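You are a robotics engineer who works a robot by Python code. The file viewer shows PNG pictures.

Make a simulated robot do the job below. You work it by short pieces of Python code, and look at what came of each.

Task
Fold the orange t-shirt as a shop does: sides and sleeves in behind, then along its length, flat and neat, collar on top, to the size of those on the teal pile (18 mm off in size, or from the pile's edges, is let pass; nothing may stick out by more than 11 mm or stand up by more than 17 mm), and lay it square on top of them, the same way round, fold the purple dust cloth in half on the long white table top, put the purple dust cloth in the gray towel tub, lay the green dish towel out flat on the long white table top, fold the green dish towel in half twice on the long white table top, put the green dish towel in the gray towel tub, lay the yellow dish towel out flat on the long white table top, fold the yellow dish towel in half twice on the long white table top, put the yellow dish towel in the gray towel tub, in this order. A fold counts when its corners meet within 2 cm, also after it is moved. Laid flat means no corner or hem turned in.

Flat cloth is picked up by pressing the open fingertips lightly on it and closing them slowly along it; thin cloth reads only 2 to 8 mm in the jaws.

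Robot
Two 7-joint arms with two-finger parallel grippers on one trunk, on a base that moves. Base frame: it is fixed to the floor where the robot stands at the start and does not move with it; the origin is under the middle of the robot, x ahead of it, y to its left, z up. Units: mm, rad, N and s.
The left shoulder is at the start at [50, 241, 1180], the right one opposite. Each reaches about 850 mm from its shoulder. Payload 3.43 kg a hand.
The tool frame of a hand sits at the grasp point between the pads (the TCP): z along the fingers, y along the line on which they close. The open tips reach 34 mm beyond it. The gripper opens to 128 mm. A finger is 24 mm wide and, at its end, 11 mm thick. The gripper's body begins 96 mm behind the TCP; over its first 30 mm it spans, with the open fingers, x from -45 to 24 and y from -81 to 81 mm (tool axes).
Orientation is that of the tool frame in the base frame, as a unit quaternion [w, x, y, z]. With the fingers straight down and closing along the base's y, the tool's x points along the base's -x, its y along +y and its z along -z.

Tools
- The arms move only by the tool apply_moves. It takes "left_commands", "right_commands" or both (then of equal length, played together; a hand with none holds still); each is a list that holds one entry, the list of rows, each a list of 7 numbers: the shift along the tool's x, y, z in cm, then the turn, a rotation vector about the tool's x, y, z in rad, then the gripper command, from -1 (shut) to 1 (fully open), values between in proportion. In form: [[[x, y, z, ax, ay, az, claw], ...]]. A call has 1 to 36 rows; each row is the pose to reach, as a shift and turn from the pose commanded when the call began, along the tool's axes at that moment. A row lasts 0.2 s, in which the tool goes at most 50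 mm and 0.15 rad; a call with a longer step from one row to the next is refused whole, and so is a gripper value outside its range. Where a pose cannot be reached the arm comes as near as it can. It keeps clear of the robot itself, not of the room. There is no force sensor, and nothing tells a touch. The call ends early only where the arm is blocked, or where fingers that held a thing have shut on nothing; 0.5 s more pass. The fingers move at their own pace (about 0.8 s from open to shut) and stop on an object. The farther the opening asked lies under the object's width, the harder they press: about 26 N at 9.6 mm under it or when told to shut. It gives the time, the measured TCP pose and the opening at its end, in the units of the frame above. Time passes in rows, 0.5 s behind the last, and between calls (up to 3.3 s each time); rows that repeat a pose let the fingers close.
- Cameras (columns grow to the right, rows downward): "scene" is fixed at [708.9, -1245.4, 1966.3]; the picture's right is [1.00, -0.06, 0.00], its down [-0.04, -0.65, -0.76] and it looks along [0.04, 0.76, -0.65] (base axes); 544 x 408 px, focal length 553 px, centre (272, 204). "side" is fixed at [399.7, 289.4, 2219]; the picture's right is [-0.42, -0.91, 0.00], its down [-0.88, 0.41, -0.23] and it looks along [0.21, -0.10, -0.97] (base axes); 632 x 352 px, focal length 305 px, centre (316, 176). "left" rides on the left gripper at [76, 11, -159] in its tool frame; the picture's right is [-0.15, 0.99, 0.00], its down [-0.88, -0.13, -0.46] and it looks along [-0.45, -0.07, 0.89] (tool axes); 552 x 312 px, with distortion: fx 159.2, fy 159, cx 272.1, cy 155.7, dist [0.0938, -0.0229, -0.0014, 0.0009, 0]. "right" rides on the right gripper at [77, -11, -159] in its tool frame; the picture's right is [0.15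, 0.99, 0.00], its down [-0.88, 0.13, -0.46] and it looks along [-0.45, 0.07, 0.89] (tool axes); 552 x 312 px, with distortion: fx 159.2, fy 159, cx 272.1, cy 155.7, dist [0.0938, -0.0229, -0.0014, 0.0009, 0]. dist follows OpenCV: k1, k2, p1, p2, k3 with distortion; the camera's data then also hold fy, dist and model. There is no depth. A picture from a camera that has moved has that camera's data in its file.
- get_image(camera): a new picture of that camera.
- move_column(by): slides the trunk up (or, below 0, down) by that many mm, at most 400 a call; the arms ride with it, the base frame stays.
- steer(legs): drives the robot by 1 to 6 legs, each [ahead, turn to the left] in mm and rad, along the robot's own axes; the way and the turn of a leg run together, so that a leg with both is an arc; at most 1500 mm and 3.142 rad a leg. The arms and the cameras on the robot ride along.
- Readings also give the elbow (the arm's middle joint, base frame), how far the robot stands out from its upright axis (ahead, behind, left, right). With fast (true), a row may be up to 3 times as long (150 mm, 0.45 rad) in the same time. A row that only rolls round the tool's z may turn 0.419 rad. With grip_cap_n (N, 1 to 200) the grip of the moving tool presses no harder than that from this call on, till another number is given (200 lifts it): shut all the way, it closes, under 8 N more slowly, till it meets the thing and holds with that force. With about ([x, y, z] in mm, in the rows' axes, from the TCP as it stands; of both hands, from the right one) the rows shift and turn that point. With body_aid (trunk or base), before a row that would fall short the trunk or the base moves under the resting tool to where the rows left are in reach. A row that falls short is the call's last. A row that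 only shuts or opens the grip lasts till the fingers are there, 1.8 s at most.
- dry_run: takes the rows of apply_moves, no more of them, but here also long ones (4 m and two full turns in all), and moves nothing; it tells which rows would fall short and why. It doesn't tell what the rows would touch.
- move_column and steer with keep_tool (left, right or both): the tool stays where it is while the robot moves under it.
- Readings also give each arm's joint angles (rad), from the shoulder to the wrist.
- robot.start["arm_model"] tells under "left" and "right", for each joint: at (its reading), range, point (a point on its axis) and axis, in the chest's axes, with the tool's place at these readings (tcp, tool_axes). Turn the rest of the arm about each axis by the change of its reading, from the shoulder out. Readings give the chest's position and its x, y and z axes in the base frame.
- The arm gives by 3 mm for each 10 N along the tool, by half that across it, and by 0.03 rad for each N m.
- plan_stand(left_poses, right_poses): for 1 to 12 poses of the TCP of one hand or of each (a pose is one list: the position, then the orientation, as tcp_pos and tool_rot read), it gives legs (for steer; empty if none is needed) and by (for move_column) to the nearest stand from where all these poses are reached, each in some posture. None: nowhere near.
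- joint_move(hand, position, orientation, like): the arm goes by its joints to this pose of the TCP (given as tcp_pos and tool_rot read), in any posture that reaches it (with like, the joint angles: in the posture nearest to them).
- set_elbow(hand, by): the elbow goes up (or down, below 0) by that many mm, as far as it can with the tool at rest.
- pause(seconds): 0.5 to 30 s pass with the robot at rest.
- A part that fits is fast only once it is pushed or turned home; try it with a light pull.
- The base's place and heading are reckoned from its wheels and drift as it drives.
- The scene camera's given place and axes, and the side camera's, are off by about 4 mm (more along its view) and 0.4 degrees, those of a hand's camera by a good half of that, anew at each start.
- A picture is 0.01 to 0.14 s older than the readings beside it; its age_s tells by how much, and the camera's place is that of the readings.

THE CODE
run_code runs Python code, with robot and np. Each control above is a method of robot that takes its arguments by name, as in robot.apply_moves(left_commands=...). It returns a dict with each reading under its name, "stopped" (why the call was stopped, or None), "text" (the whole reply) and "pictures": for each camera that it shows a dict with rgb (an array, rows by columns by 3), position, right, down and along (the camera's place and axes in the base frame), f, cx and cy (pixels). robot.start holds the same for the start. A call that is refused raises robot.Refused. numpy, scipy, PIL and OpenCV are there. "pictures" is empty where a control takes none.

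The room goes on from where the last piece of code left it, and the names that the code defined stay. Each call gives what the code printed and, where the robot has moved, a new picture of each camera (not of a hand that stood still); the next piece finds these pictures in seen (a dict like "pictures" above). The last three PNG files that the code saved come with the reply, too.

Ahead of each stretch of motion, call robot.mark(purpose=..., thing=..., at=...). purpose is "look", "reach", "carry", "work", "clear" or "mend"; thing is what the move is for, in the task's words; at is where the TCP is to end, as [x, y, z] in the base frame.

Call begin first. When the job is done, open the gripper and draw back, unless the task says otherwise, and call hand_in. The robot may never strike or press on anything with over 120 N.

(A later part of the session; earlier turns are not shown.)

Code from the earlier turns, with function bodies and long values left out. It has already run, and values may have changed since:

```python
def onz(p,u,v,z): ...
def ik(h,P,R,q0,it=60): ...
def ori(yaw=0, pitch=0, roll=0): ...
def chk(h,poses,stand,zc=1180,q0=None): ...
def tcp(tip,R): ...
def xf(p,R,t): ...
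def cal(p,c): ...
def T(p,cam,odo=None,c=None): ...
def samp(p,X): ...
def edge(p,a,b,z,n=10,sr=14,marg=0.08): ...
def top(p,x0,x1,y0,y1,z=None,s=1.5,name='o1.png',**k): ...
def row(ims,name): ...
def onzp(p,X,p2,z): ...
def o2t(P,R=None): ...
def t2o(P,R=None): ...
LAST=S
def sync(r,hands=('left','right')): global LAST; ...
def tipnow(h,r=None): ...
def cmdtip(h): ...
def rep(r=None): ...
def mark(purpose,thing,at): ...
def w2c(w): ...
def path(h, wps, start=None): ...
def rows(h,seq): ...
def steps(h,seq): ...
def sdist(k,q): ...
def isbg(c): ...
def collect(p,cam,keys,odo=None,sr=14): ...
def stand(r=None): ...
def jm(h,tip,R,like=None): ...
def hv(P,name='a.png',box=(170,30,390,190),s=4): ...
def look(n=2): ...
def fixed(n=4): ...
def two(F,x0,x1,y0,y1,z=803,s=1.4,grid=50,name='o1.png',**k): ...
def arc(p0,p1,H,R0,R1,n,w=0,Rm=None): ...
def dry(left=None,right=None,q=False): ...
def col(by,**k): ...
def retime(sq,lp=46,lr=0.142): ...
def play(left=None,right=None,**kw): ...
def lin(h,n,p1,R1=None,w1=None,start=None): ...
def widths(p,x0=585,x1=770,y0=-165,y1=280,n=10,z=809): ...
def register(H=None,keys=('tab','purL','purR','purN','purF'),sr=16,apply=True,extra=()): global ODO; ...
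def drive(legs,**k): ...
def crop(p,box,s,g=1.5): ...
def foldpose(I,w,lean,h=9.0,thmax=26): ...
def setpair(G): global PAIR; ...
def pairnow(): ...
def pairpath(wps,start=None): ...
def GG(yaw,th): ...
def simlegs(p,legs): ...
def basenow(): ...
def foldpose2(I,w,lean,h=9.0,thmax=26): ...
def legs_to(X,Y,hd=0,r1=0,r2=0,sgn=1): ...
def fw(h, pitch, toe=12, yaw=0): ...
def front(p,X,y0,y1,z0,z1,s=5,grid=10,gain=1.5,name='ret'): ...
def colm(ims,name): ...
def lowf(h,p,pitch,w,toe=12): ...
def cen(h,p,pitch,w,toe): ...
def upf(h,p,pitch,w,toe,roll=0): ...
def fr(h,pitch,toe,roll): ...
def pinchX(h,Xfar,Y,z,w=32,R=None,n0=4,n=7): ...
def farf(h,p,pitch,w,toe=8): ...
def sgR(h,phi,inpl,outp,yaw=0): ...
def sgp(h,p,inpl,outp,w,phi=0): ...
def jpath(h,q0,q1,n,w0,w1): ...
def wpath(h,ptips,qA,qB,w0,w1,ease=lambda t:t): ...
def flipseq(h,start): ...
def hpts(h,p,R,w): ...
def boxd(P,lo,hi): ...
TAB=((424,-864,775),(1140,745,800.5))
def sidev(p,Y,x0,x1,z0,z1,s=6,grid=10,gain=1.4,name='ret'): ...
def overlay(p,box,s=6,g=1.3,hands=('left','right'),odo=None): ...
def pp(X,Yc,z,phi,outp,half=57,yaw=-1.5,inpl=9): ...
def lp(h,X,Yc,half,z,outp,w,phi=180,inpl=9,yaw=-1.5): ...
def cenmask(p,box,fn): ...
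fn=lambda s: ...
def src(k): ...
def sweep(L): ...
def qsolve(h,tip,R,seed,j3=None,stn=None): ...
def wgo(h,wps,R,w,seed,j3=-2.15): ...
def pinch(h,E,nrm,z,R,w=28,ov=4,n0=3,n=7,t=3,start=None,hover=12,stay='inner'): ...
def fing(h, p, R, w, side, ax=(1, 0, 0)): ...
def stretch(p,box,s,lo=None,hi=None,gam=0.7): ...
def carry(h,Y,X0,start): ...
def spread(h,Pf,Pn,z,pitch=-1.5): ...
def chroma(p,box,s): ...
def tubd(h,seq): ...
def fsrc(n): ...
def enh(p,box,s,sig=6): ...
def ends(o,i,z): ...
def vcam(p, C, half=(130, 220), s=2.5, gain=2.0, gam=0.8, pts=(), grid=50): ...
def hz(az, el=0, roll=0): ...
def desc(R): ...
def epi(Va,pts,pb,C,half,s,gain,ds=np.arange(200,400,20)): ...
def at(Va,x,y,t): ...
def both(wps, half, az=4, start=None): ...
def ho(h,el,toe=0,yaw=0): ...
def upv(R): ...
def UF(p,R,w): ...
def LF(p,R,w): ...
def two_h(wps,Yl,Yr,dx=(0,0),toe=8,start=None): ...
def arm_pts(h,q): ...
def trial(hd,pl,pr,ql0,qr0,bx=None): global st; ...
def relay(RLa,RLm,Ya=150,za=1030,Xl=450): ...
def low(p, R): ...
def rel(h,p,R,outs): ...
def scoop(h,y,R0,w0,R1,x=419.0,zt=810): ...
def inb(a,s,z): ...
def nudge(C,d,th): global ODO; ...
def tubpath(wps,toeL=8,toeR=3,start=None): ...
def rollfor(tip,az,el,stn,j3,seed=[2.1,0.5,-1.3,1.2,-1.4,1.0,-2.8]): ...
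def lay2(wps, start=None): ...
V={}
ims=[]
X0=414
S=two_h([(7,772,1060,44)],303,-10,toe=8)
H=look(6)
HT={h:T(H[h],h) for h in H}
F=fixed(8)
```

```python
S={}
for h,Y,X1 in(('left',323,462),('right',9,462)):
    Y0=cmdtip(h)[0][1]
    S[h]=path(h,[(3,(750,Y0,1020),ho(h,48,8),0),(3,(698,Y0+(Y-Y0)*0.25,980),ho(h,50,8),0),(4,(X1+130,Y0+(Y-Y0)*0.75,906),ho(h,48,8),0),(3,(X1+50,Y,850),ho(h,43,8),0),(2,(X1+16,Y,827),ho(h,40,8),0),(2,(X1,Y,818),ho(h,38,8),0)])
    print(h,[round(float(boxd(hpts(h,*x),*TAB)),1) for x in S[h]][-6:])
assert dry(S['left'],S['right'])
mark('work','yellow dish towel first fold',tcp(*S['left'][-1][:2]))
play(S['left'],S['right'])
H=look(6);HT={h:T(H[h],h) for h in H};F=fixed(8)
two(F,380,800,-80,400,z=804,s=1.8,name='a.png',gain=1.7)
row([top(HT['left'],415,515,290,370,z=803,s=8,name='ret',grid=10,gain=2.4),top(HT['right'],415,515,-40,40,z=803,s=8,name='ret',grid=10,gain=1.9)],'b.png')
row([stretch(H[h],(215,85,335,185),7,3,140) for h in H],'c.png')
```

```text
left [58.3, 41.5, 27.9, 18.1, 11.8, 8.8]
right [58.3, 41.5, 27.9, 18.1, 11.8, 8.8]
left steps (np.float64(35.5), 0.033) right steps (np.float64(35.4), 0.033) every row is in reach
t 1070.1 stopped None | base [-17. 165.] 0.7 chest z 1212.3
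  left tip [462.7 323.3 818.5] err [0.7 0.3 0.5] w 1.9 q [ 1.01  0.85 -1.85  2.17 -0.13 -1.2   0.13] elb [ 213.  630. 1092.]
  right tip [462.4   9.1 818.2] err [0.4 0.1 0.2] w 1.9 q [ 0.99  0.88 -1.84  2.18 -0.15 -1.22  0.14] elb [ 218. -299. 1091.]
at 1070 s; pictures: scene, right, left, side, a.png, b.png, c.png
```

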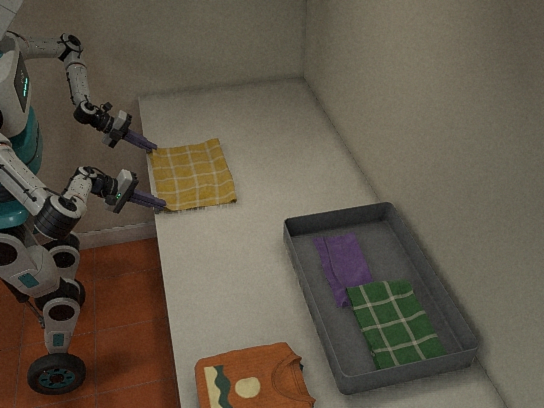

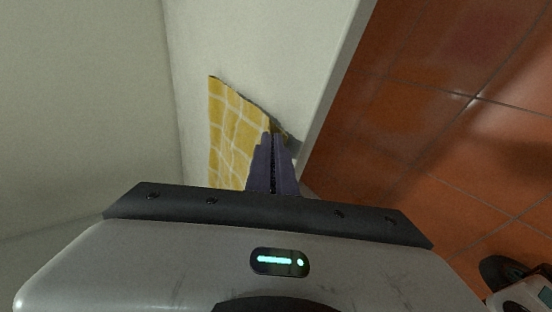

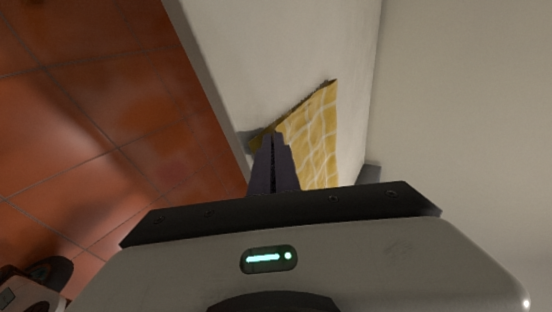

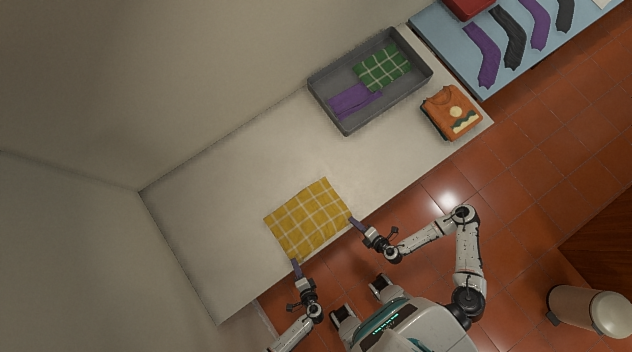

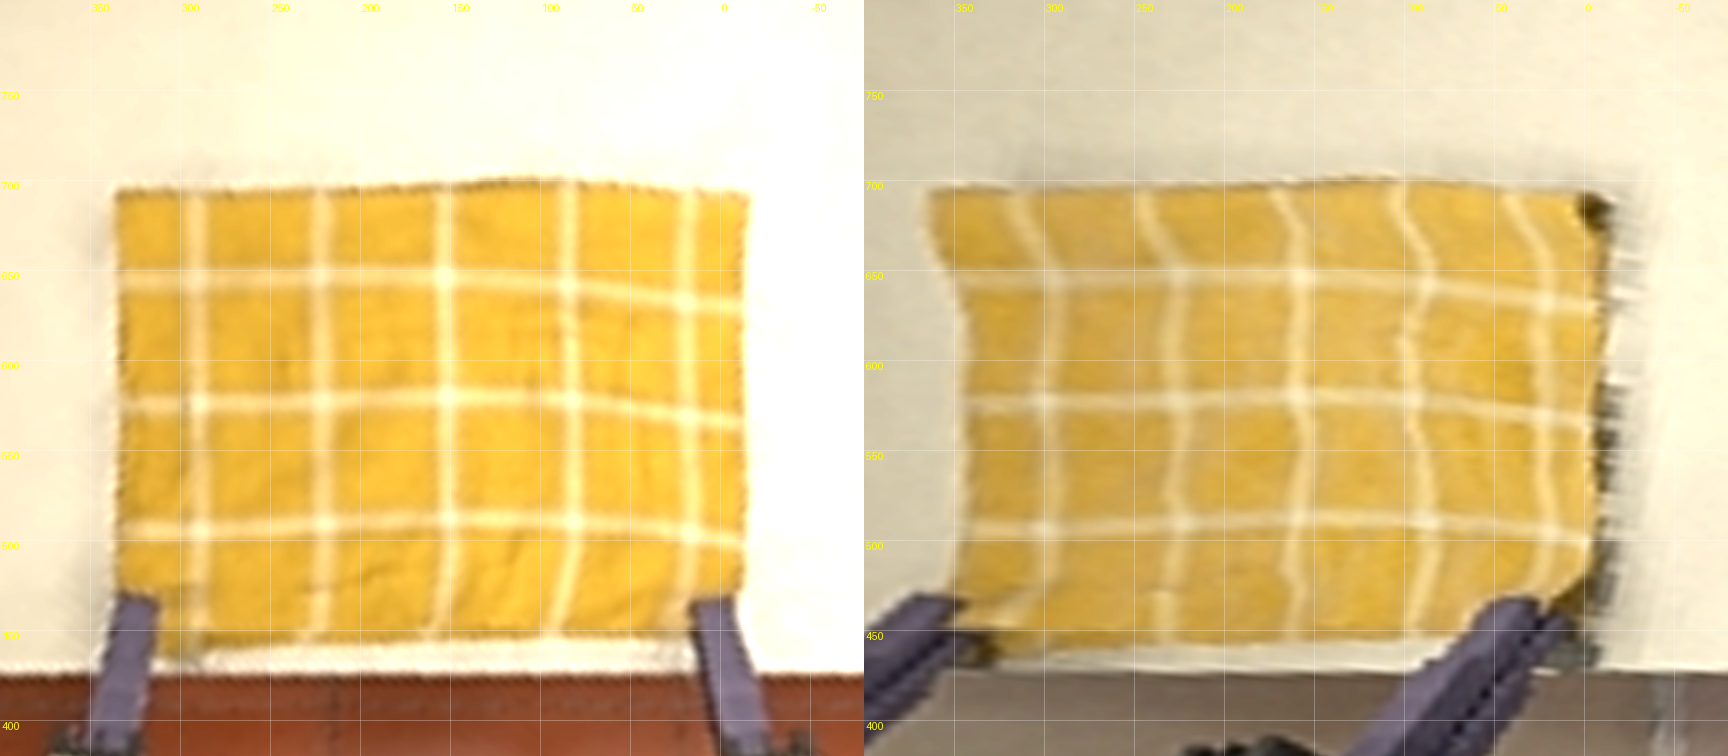

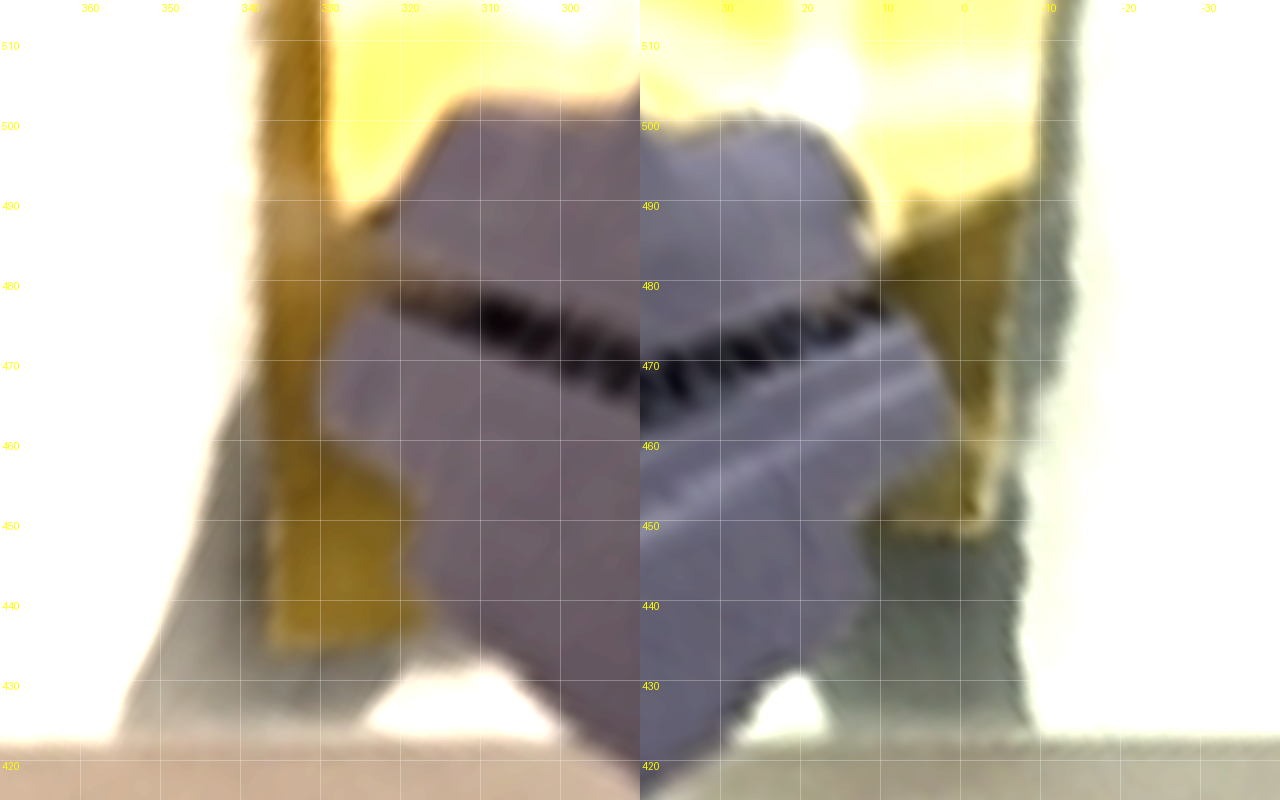

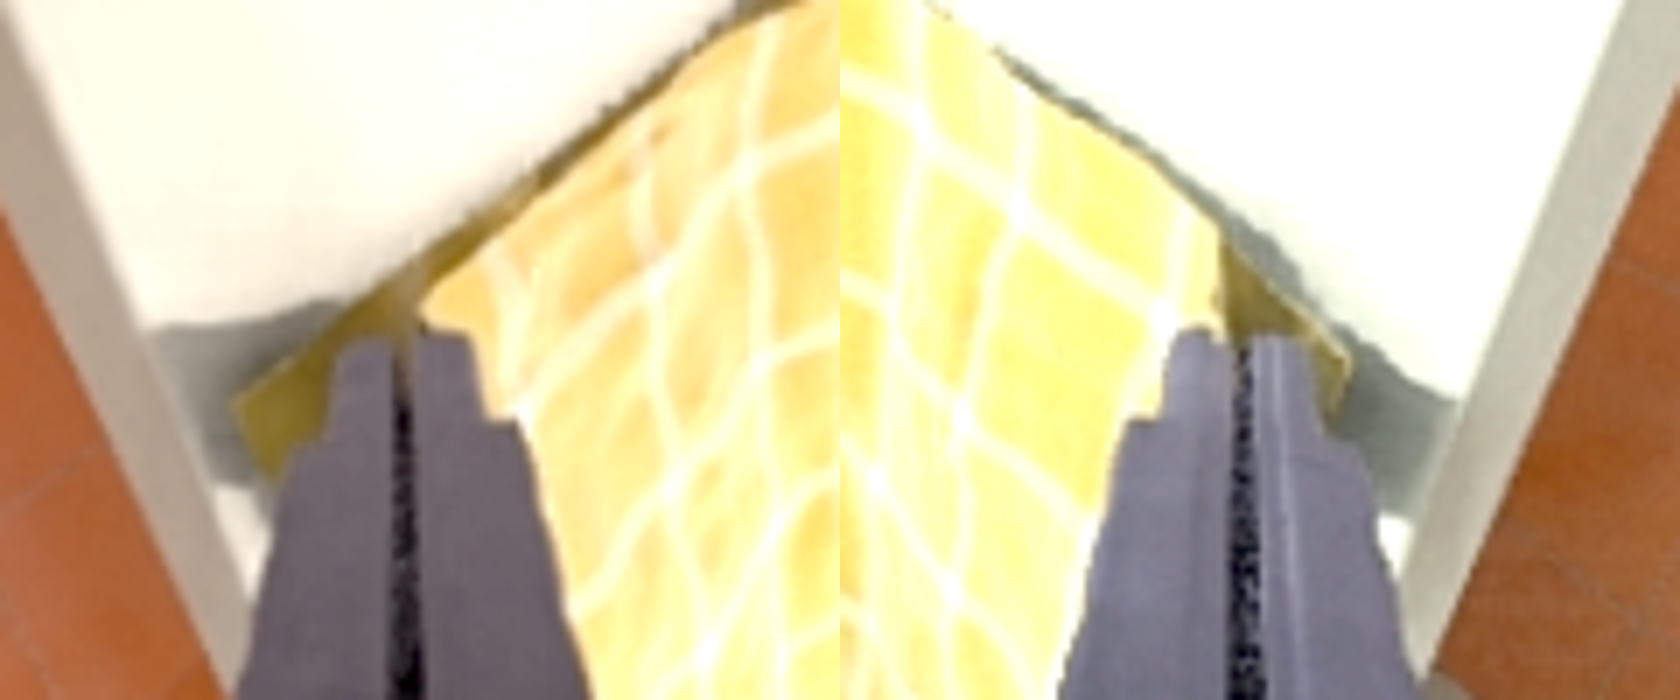

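```python
S={}
for h,dx in(('left',-8),('right',1)):
    p,R=cmdtip(h);p=p+[dx,0,0]
    a=LF(p+[0,0,-1],R,20);b=LF(p+[-10,0,-1],R,40);c=LF(p+[-26,0,-1],R,56);d=LF(p+[-38,0,1],R,70)
    S[h]=path(h,[(2,p,R,0)])+[(p+[0,0,1],R,20),(a[0],R,40),(b[0],R,56),(c[0],R,70),d]
    S[h]+=path(h,[(3,*LF((402,p[1],822),ho(h,34,8),84))],start=d)
    print(h,[round(float(boxd(hpts(h,*x),*TAB)),1) for x in S[h]])
assert dry(S['left'],S['right'])
play(S['left'][:2],S['right'][:2],show=False)
mark('clear','yellow dish towel',(400,323,875))
play(S['left'][2:],S['right'][2:])
H=look(8);HT={h:T(H[h],h) for h in H};F=fixed(8)
two(F,380,740,-60,380,z=804,s=2,name='a.png',gain=1.7)
row([top(HT['left'],405,505,295,375,z=804,s=8,name='ret',grid=10,gain=2.2),top(HT['right'],405,505,-40,40,z=804,s=8,name='ret',grid=10,gain=1.7)],'b.png')
```

```text
left [8.8, 8.8, 2.0, -0.0, 1.5, 5.8, 16.3, 19.7, 25.8, 29.2]
right [8.8, 8.8, 2.0, -0.0, 1.5, 2.3, 10.6, 14.4, 23.8, 29.2]
left steps (np.float64(12.8), 0.034) right steps (np.float64(12.8), 0.034) every row is in reach
t 1073.6 stopped None | base [-17. 165.] 0.7 chest z 1212.4
  left tip [426.  320.  857.1] err [0.7 0.3 0.3] w 84.1 q [ 0.99  0.9  -1.89  2.35 -0.26 -1.35  0.14] elb [ 200.  641. 1093.]
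  right tip [425.7  12.2 856.4] err [ 0.4 -0.1 -0.5] w 84.5 q [ 0.95  0.92 -1.86  2.36 -0.28 -1.37  0.14] elb [ 203. -308. 1089.]
at 1074 s; pictures: scene, right, left, side, a.png, b.png
```

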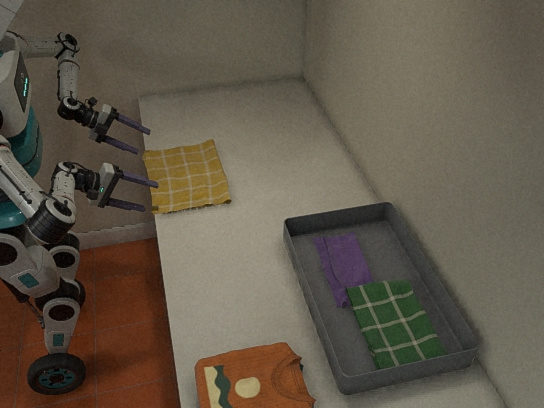

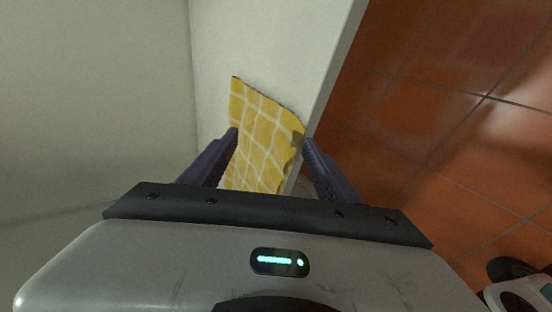

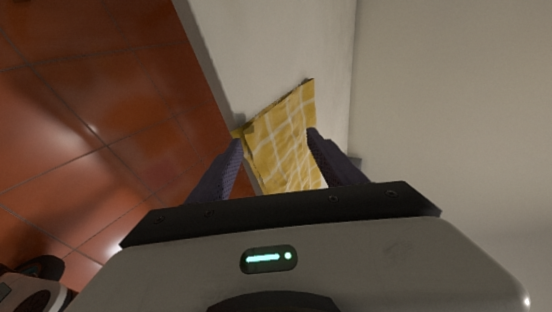

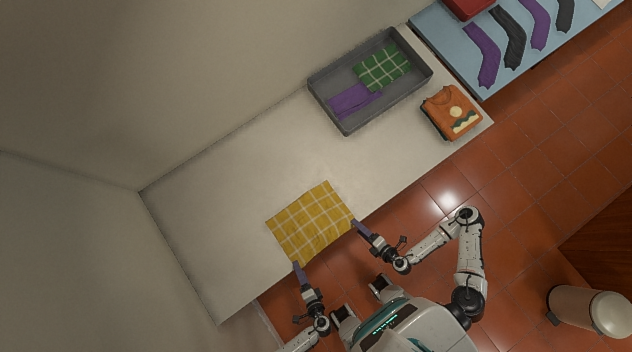

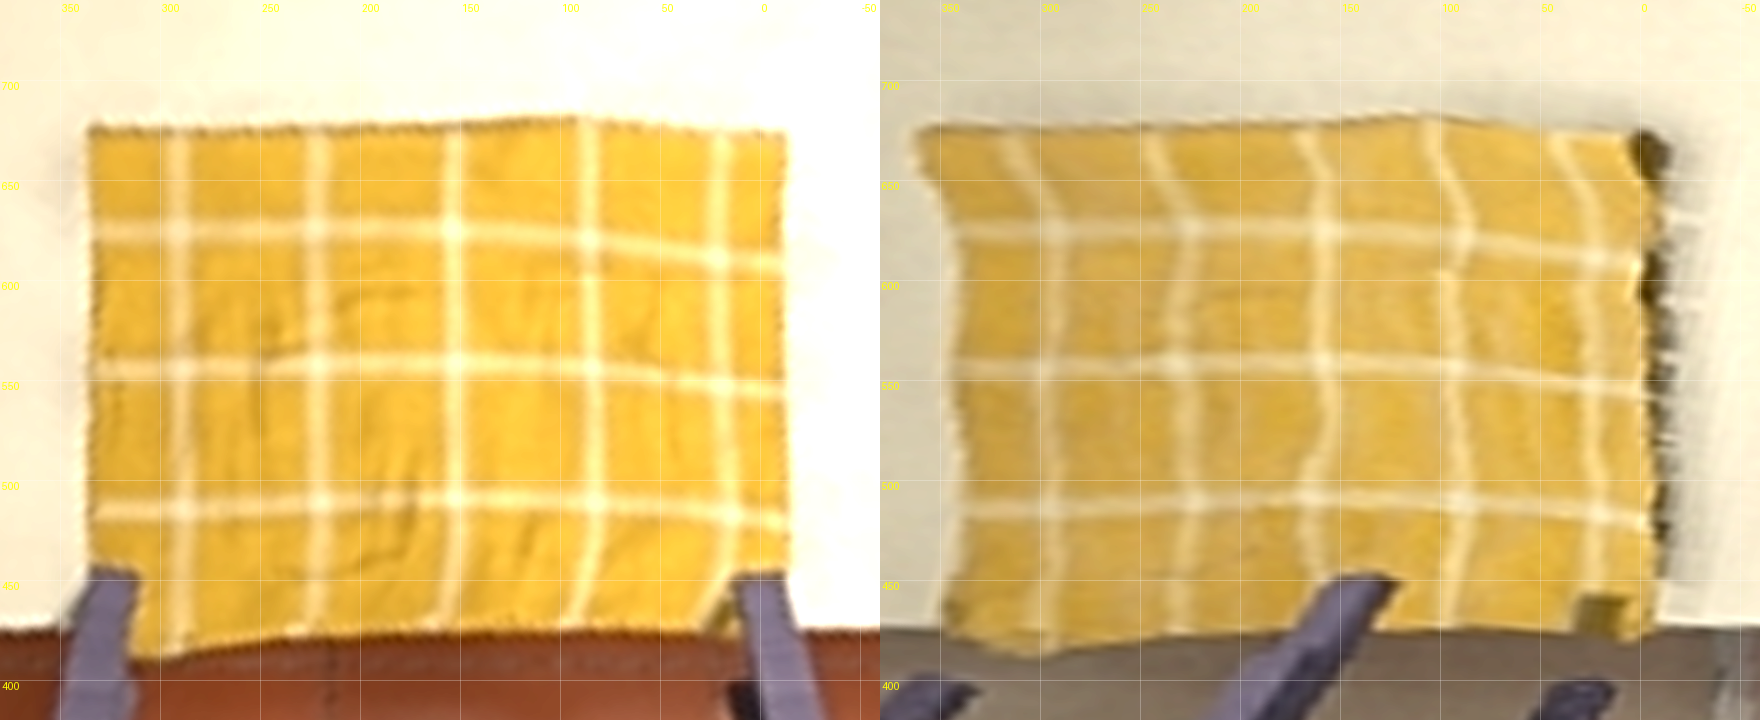

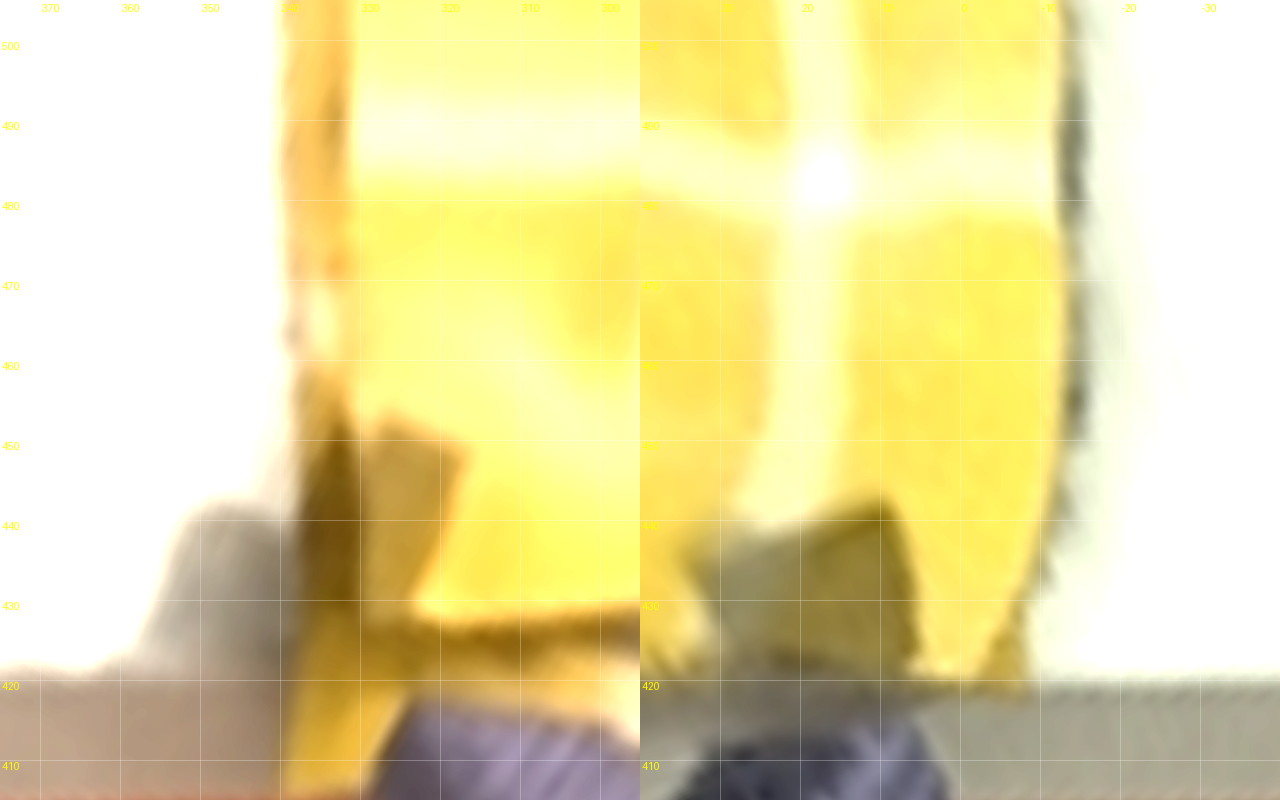

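```python
H=look(24);HT={h:T(H[h],h) for h in H};F=fixed(20)
C=(425,325,803);V={};ims=[]
for k,p,g in [('left',HT['left'],2.3),('side',F['side'],1.7),('scene',F['scene'],2.0)]:
    I,px=vcam(p,C,half=(55,50),s=5.8,gain=g);V[k]=px;ims.append(I)
row(ims,'a.png')
row([stretch(H['left'],(215,110,285,170),13,3,120),stretch(H['right'],(265,110,335,170),13,3,150)],'b.png')
```

```text
at 1074 s; pictures: a.png, b.png
```

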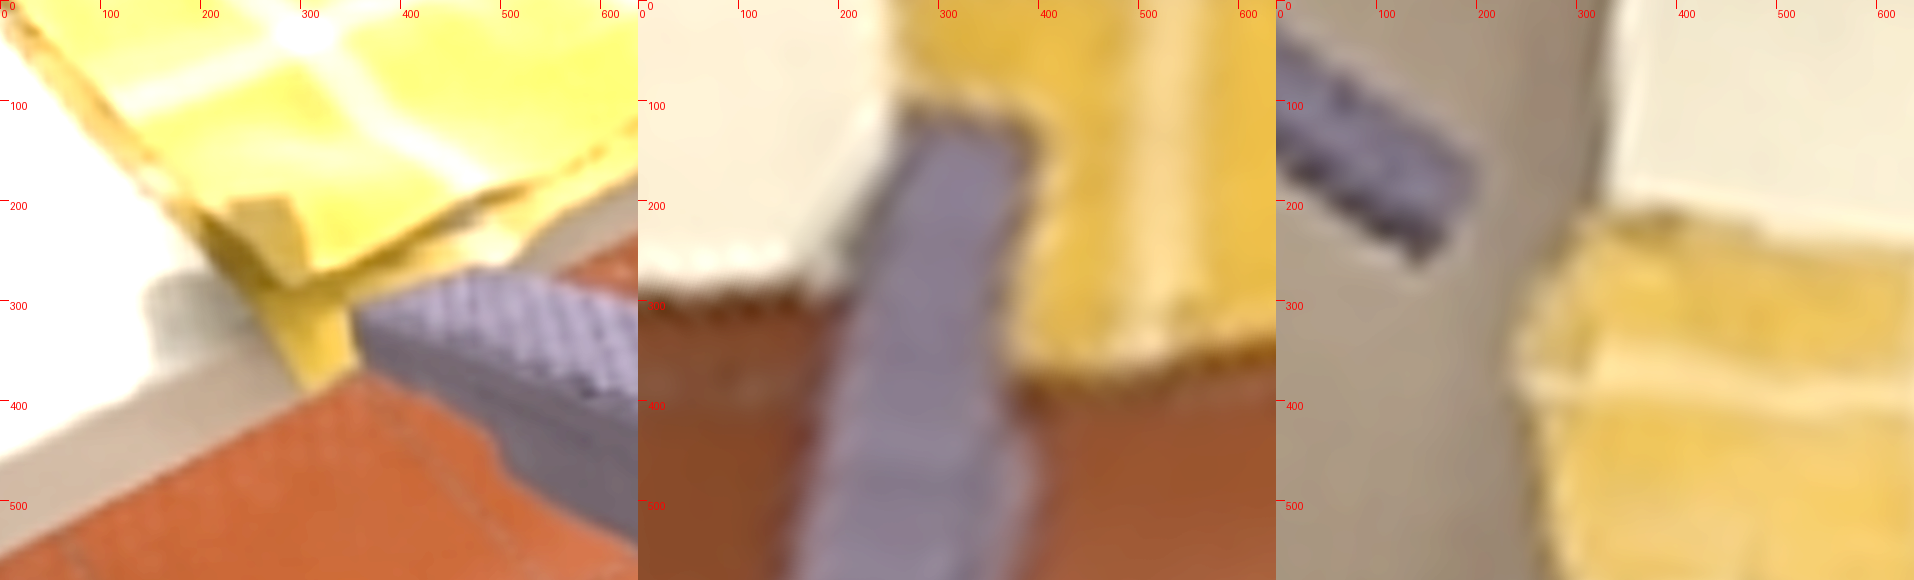

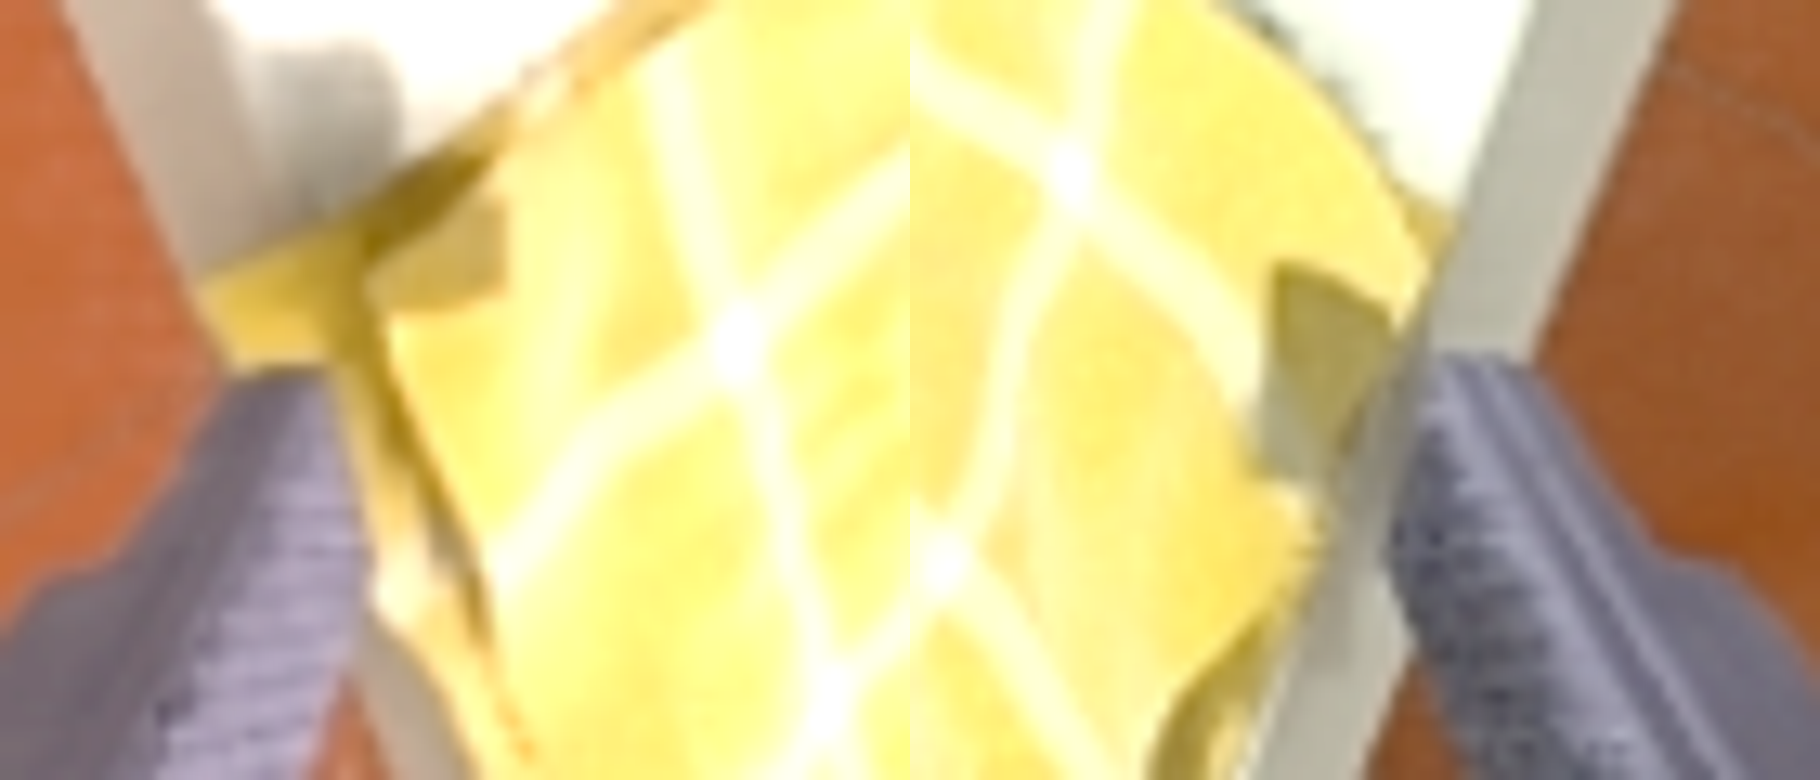

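```python
st,zc=stand()
ql0=LAST['left_joint angles'];qr0=[1.2,0.3,-1.7,1.0,0,-.5,-1.2]
RLc=ho('left',24,-3)
for hd,R in((8,hz(30,42,0)),(14,hz(26,44,0)),(14,hz(18,46,0)),(20,hz(15,48,0))):
    trial(hd,((421,322,814),RLc,0),((655,330,811),R,0),ql0,qr0)
for hd in(14,6,0):
    trial(hd,((435,165,975),hz(2,28,20),0),((660,165,985),hz(18,50,18),0),ql0,qr0)
for hd in(6,0,-8):
    trial(hd,((440,5,826),hz(-22,28,82),0),((660,5,830),hz(40,36,60),0),[0.7,0.3,-1.6,2,-1.2,-1,2.6],qr0)
```

```text
left [390. 320. 828.] err 0.0 0.0 q [ 0.81  0.59 -1.92  2.05 -0.54 -1.52  0.28] elb [ 167.  593. 1022.]
right [633. 317. 834.] err 0.0 0.0 q [ 1.36 -0.01 -2.06  1.01  0.64 -0.57 -1.73] elb [ 365.   -5. 1139.]
  hd 8 clear 86 113 180 194 L wrist rel [207. 116. 924.]
left [390. 320. 828.] err 0.0 0.0 q [ 0.84  0.51 -1.92  1.99 -0.51 -1.44  0.24] elb [ 141.  592. 1020.]
right [633. 319. 835.] err 0.0 0.0 q [ 1.37  0.13 -2.01  1.14  0.62 -0.72 -1.66] elb [ 391.   -4. 1142.]
  hd 14 clear 91 111 178 191 L wrist rel [218.  94. 924.]
left [390. 320. 828.] err 0.0 0.0 q [ 0.84  0.51 -1.92  1.99 -0.51 -1.44  0.24] elb [ 141.  592. 1020.]
right [633. 323. 835.] err 0.0 0.0 q [ 1.35  0.06 -1.95  1.07  0.68 -0.85 -1.65] elb [ 385.   17. 1136.]
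  hd 14 clear 103 108 177 185 L wrist rel [218.  94. 924.]
left [390. 320. 828.] err 0.0 0.0 q [ 0.86  0.43 -1.92  1.94 -0.49 -1.36  0.2 ] elb [ 115.  588. 1018.]
right [633. 324. 836.] err 0.0 0.0 q [ 1.36  0.19 -1.92  1.18  0.68 -0.95 -1.58] elb [ 411.   20. 1140.]
  hd 20 clear 112 115 184 190 L wrist rel [226.  71. 924.]
left [405. 164. 991.] err 0.0 0.0 q [ 1.55 -0.14 -1.94  2.04  0.42 -1.77 -1.43] elb [ 287.  427. 1199.]
right [ 639.  158. 1011.] err 0.0 0.0 q [ 1.72  0.65 -1.84  1.69  1.02 -1.03 -1.65] elb [ 383. -163. 1245.]
  hd 14 clear 129 126 189 188 L wrist rel [ 202.  -59. 1102.]
left [405. 164. 991.] err 0.1 0.0 q [ 1.56 -0.04 -1.96  2.12  0.45 -1.87 -1.35] elb [ 321.  411. 1202.]
right [ 639.  158. 1011.] err 0.1 0.0 q [ 1.72  0.43 -1.85  1.52  1.09 -0.96 -1.72] elb [ 359. -150. 1250.]
  hd 6 clear 129 120 189 185 L wrist rel [ 208.  -31. 1102.]
left [405. 164. 991.] err 0.1 0.0 q [ 1.56  0.03 -1.98  2.18  0.48 -1.94 -1.28] elb [ 347.  397. 1202.]
right [ 639.  158. 1011.] err 0.2 0.0 q [ 1.72  0.27 -1.85  1.38  1.16 -0.91 -1.8 ] elb [ 338. -139. 1251.]
  hd 0 clear 129 115 178 181 L wrist rel [ 211.   -9. 1102.]
left [412.  16. 842.] err 0.0 0.0 q [ 0.36 -0.08 -1.34  1.57 -0.56 -1.08  2.78] elb [126. 379. 926.]
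right [639. -13. 850.] err 0.0 0.0 q [ 1.41  0.87 -2.08  1.41  0.64  0.02 -1.19] elb [ 293. -271. 1168.]
  hd 6 clear 134 132 218 228 L wrist rel [224. -95. 953.]
left [412.  16. 842.] err 0.1 0.0 q [ 0.34 -0.01 -1.3   1.64 -0.59 -1.13  2.81] elb [144. 384. 922.]
right [639. -13. 850.] err 0.0 0.0 q [ 1.48  0.66 -2.21  1.29  0.78  0.09 -1.23] elb [ 289. -252. 1177.]
  hd 0 clear 134 132 218 226 L wrist rel [233. -71. 953.]
left [412.  16. 842.] err 0.1 0.0 q [ 0.31  0.08 -1.25  1.73 -0.63 -1.21  2.85] elb [170. 389. 919.]
right [639. -13. 850.] err 0.2 0.0 q [ 1.54  0.35 -2.41  1.1   0.92  0.23 -1.16] elb [ 281. -215. 1187.]
  hd -8 clear 134 132 218 222 L wrist rel [240. -38. 953.]
at 1074 s; pictures: none, as the robot has not moved
```

```python
rr=path('right',[(4,(470,15,905),hz(6,38,65),64),(8,(640,70,900),hz(-2,48,0),38)])
print([round(float(boxd(hpts('right',*x),*TAB))) for x in rr])
assert dry(None,rr)
mark('reach','yellow dish towel fold end',(625,325,835))
play(None,rr,show=False)
r=drive([[0,0.26]],keep_tool='left')
H=look(10);HT={h:T(H[h],h) for h in H};F=fixed(10)
row([top(HT['left'],390,480,300,420,z=800.5,s=7,name='ret',grid=10,gain=1.5),top(HT['right'],600,720,270,390,z=806,s=5.3,name='ret',grid=10,gain=1.6)],'a.png')
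```

```text
[31, 42, 59, 70, 72, 75, 79, 83, 86, 89, 91, 91]
right steps (np.float64(31.3), 0.175) every row is in reach
t 1079.7 stopped None | base [-13. 164.] 16.0 chest z 1212.6
  left tip [426.3 322.7 857.3] err [0. 0. 0.] w 84.1 q [ 1.07  0.64 -1.85  2.18 -0.12 -1.2   0.  ] elb [ 138.  636. 1082.]
  right tip [644.  245.1 899.8] err [0. 0. 0.] w 37.6 q [ 1.61  0.39 -1.98  1.57  0.8  -1.03 -1.55] elb [ 412.  -69. 1216.]
at 1080 s; pictures: scene, right, side, a.png
```

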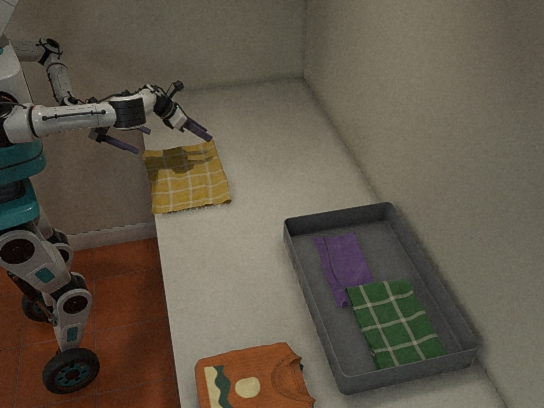

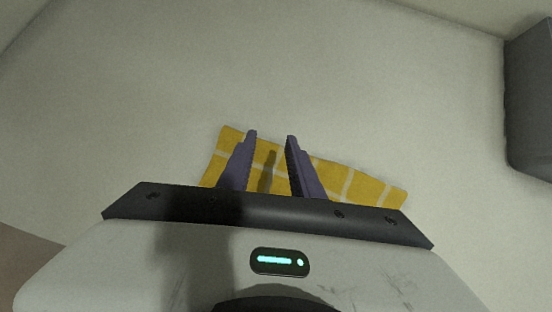

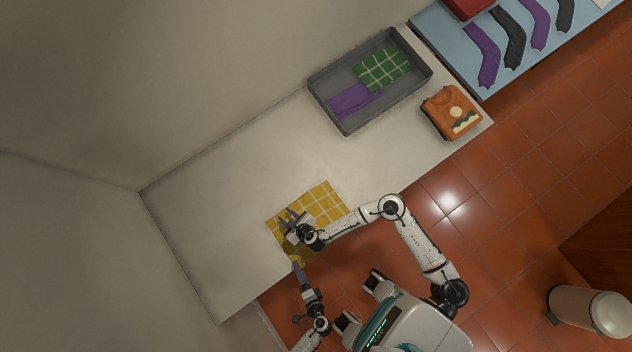

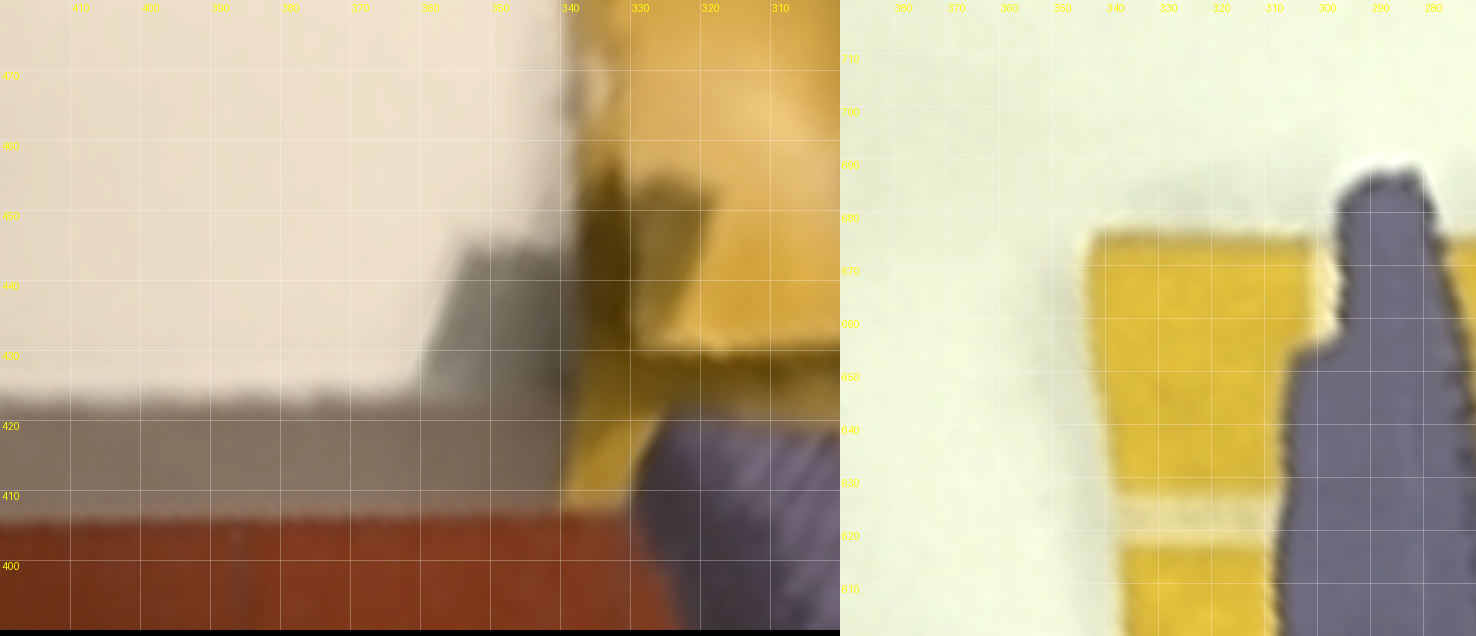

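```python
R=ho('left',30,0);R1=ho('left',22,0);Y=321
l=path('left',[(2,*UF((445,Y,868),R,90)),(4,*UF((446,Y,815),R,90)),(2,*UF((446,Y,801.7),R,90))])
l+=lin('left',4,*UF((429.5,Y,801.7),R,90),start=l[-1]);l+=[l[-1]]
l+=path('left',[(2,*UF((424,Y,824),R,88)),(3,*LF((378,Y,775),ho('left',26,0),70)),(3,*LF((384,Y,800),R1,50))],start=l[-1])
print([round(float(boxd(hpts('left',*x),*TAB)),1) for x in l]);print([(x[0]-upv(x[1])*x[2]/2)[[0,2]].round().tolist() for x in l])
assert dry(l)
mark('mend','yellow dish towel upper left corner',tcp(*l[-1][:2]))
play(l)
H=look(16);HT={h:T(H[h],h) for h in H};F=fixed(12)
C=(410,325,800);V={};ims=[]
for k,p,g in [('left',HT['left'],2.0),('side',F['side'],1.7),('scene',F['scene'],2.0)]:
    I,px=vcam(p,C,half=(55,50),s=5.8,gain=g);V[k]=px;ims.append(I)
row(ims,'a.png')
row([sidev(HT['left'],334,370,470,765,835,s=9,gain=1.9),sidev(F['scene'],325,370,470,765,835,s=9,gain=2.0)],'b.png')
```

```text
[23.7, 24.0, 23.8, 27.4, 25.0, 14.5, 5.7, 1.2, 1.2, 1.2, 1.2, 1.2, 1.2, 10.2, 23.5, 29.5, 35.4, 40.4, 43.7, 41.6, 40.0]
[[401.0, 810.0], [400.0, 790.0], [400.0, 776.0], [400.0, 761.0], [401.0, 748.0], [401.0, 737.0], [401.0, 728.0], [401.0, 724.0], [397.0, 724.0], [393.0, 724.0], [389.0, 724.0], [384.0, 724.0], [384.0, 724.0], [383.0, 734.0], [380.0, 748.0], [379.0, 758.0], [377.0, 767.0], [378.0, 775.0], [380.0, 785.0], [382.0, 794.0], [384.0, 800.0]]
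left steps (np.float64(19.0), 0.077) every row is in reach
t 1084.2 stopped None | base [-13. 164.] 16.0 chest z 1212.8
  left tip [393.1 320.8 823.3] err [-0.2 -0.2  0.1] w 50.2 q [ 0.81  0.56 -1.95  2.06 -0.62 -1.41  0.22] elb [ 113.  606. 1019.]
  right tip [644.1 245.2 899.7] err [ 0.   0.1 -0.1] w 37.6 q [ 1.61  0.39 -1.98  1.57  0.8  -1.03 -1.55] elb [ 412.  -69. 1216.]
at 1084 s; pictures: scene, left, side, a.png, b.png
```

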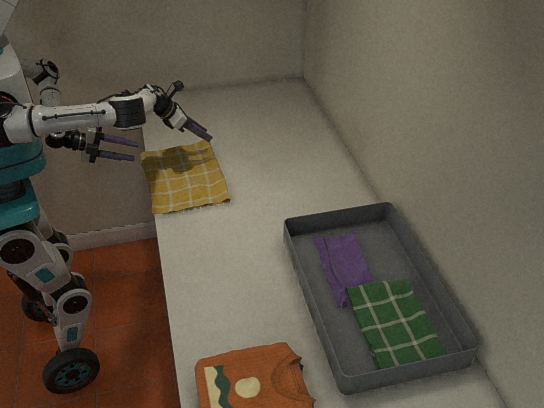

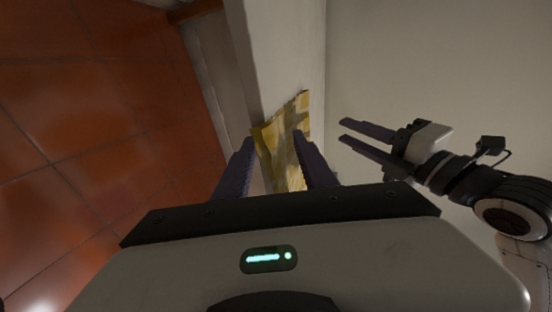

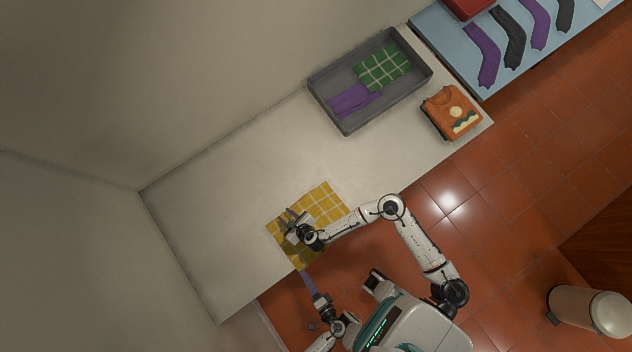

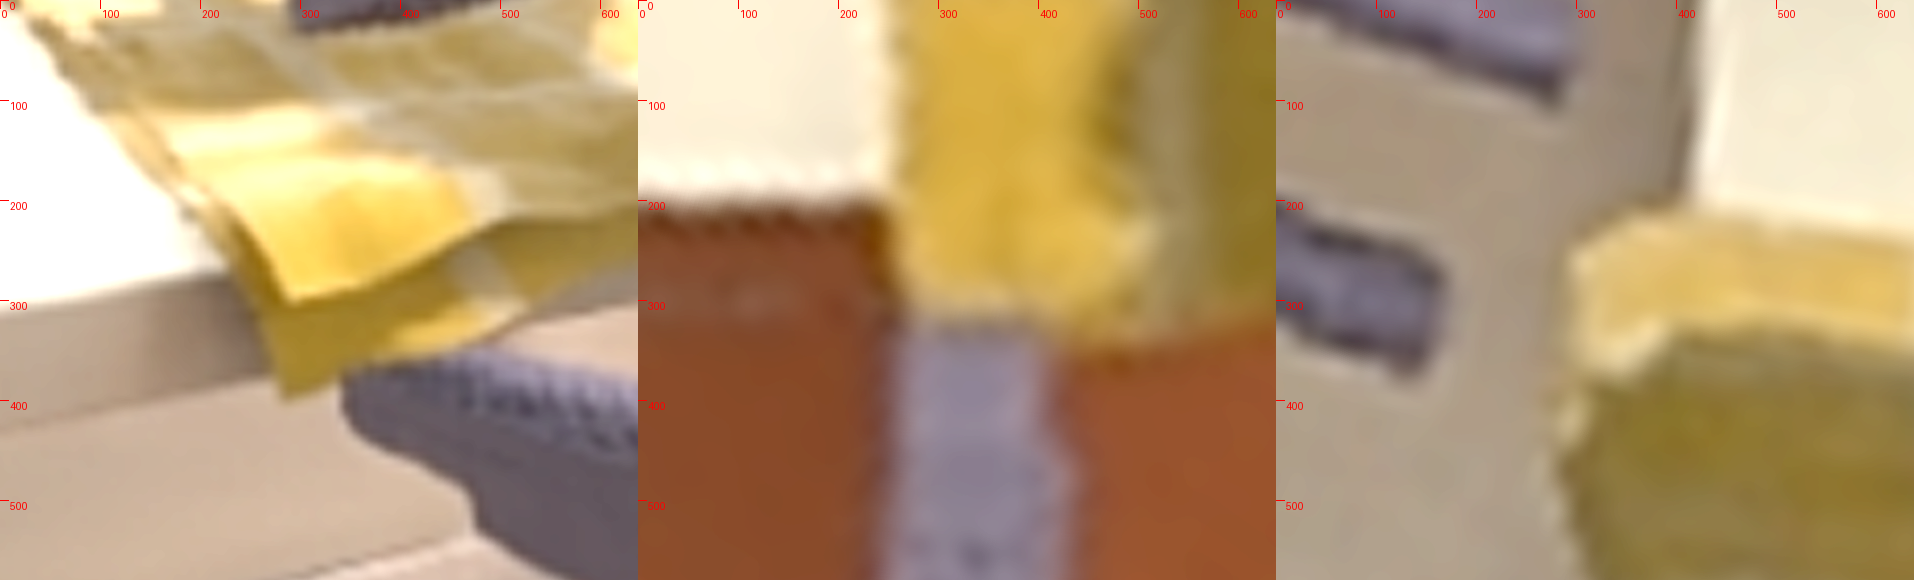

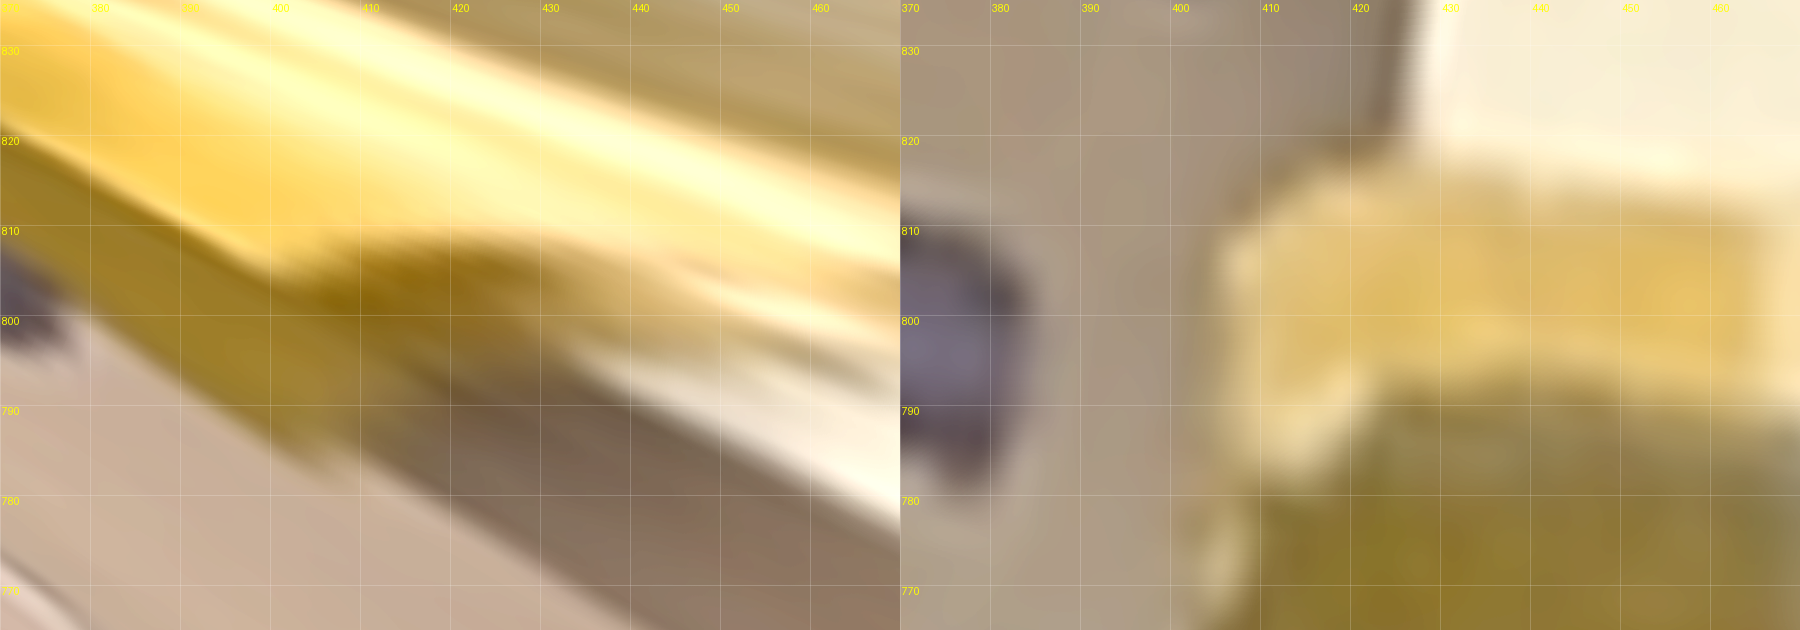

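```python
R1=ho('left',22,0);Y=322;x=418.5
l=path('left',[(3,*LF((390,Y,771),R1,56)),(3,*LF((416,Y,769),R1,58)),(1,*LF((x,Y,778),R1,54)),(3,*LF((x,Y,796),R1,46)),(2,*LF((x,Y,805),R1,40))])
print([round(float(boxd(hpts('left',*x_),*TAB)),1) for x_ in l])
assert dry(l)
mark('reach','yellow dish towel left corners',tcp(*l[-1][:2]))
play(l)
H=look(16);HT={h:T(H[h],h) for h in H};F=fixed(12)
C=(412,328,808);V={};ims=[]
for k,p,g in [('left',HT['left'],2.0),('scene',F['scene'],2.0)]:
    I,px=vcam(p,C,half=(45,40),s=8,gain=g);V[k]=px;ims.append(I)
ims.append(top(HT['left'],385,465,295,360,z=811,s=8,name='ret',grid=10,gain=2.0))
row(ims,'a.png')
```

```text
[39.4, 33.2, 25.9, 22.7, 16.0, 10.0, 5.5, 5.3, 5.4, 5.5, 5.7, 7.1]
left steps (np.float64(12.7), 0.0) every row is in reach
t 1087.7 stopped None | base [-13. 164.] 16.0 chest z 1212.4
  left tip [424.9 321.4 823.5] err [-1.1 -0.6 -0.1] w 40.4 q [ 0.84  0.53 -1.91  2.   -0.56 -1.34  0.22] elb [ 125.  602. 1024.]
  right tip [644.1 245.3 899.7] err [ 0.   0.2 -0.1] w 37.6 q [ 1.61  0.39 -1.98  1.57  0.8  -1.03 -1.55] elb [ 412.  -69. 1216.]
at 1088 s; pictures: scene, left, side, a.png
```

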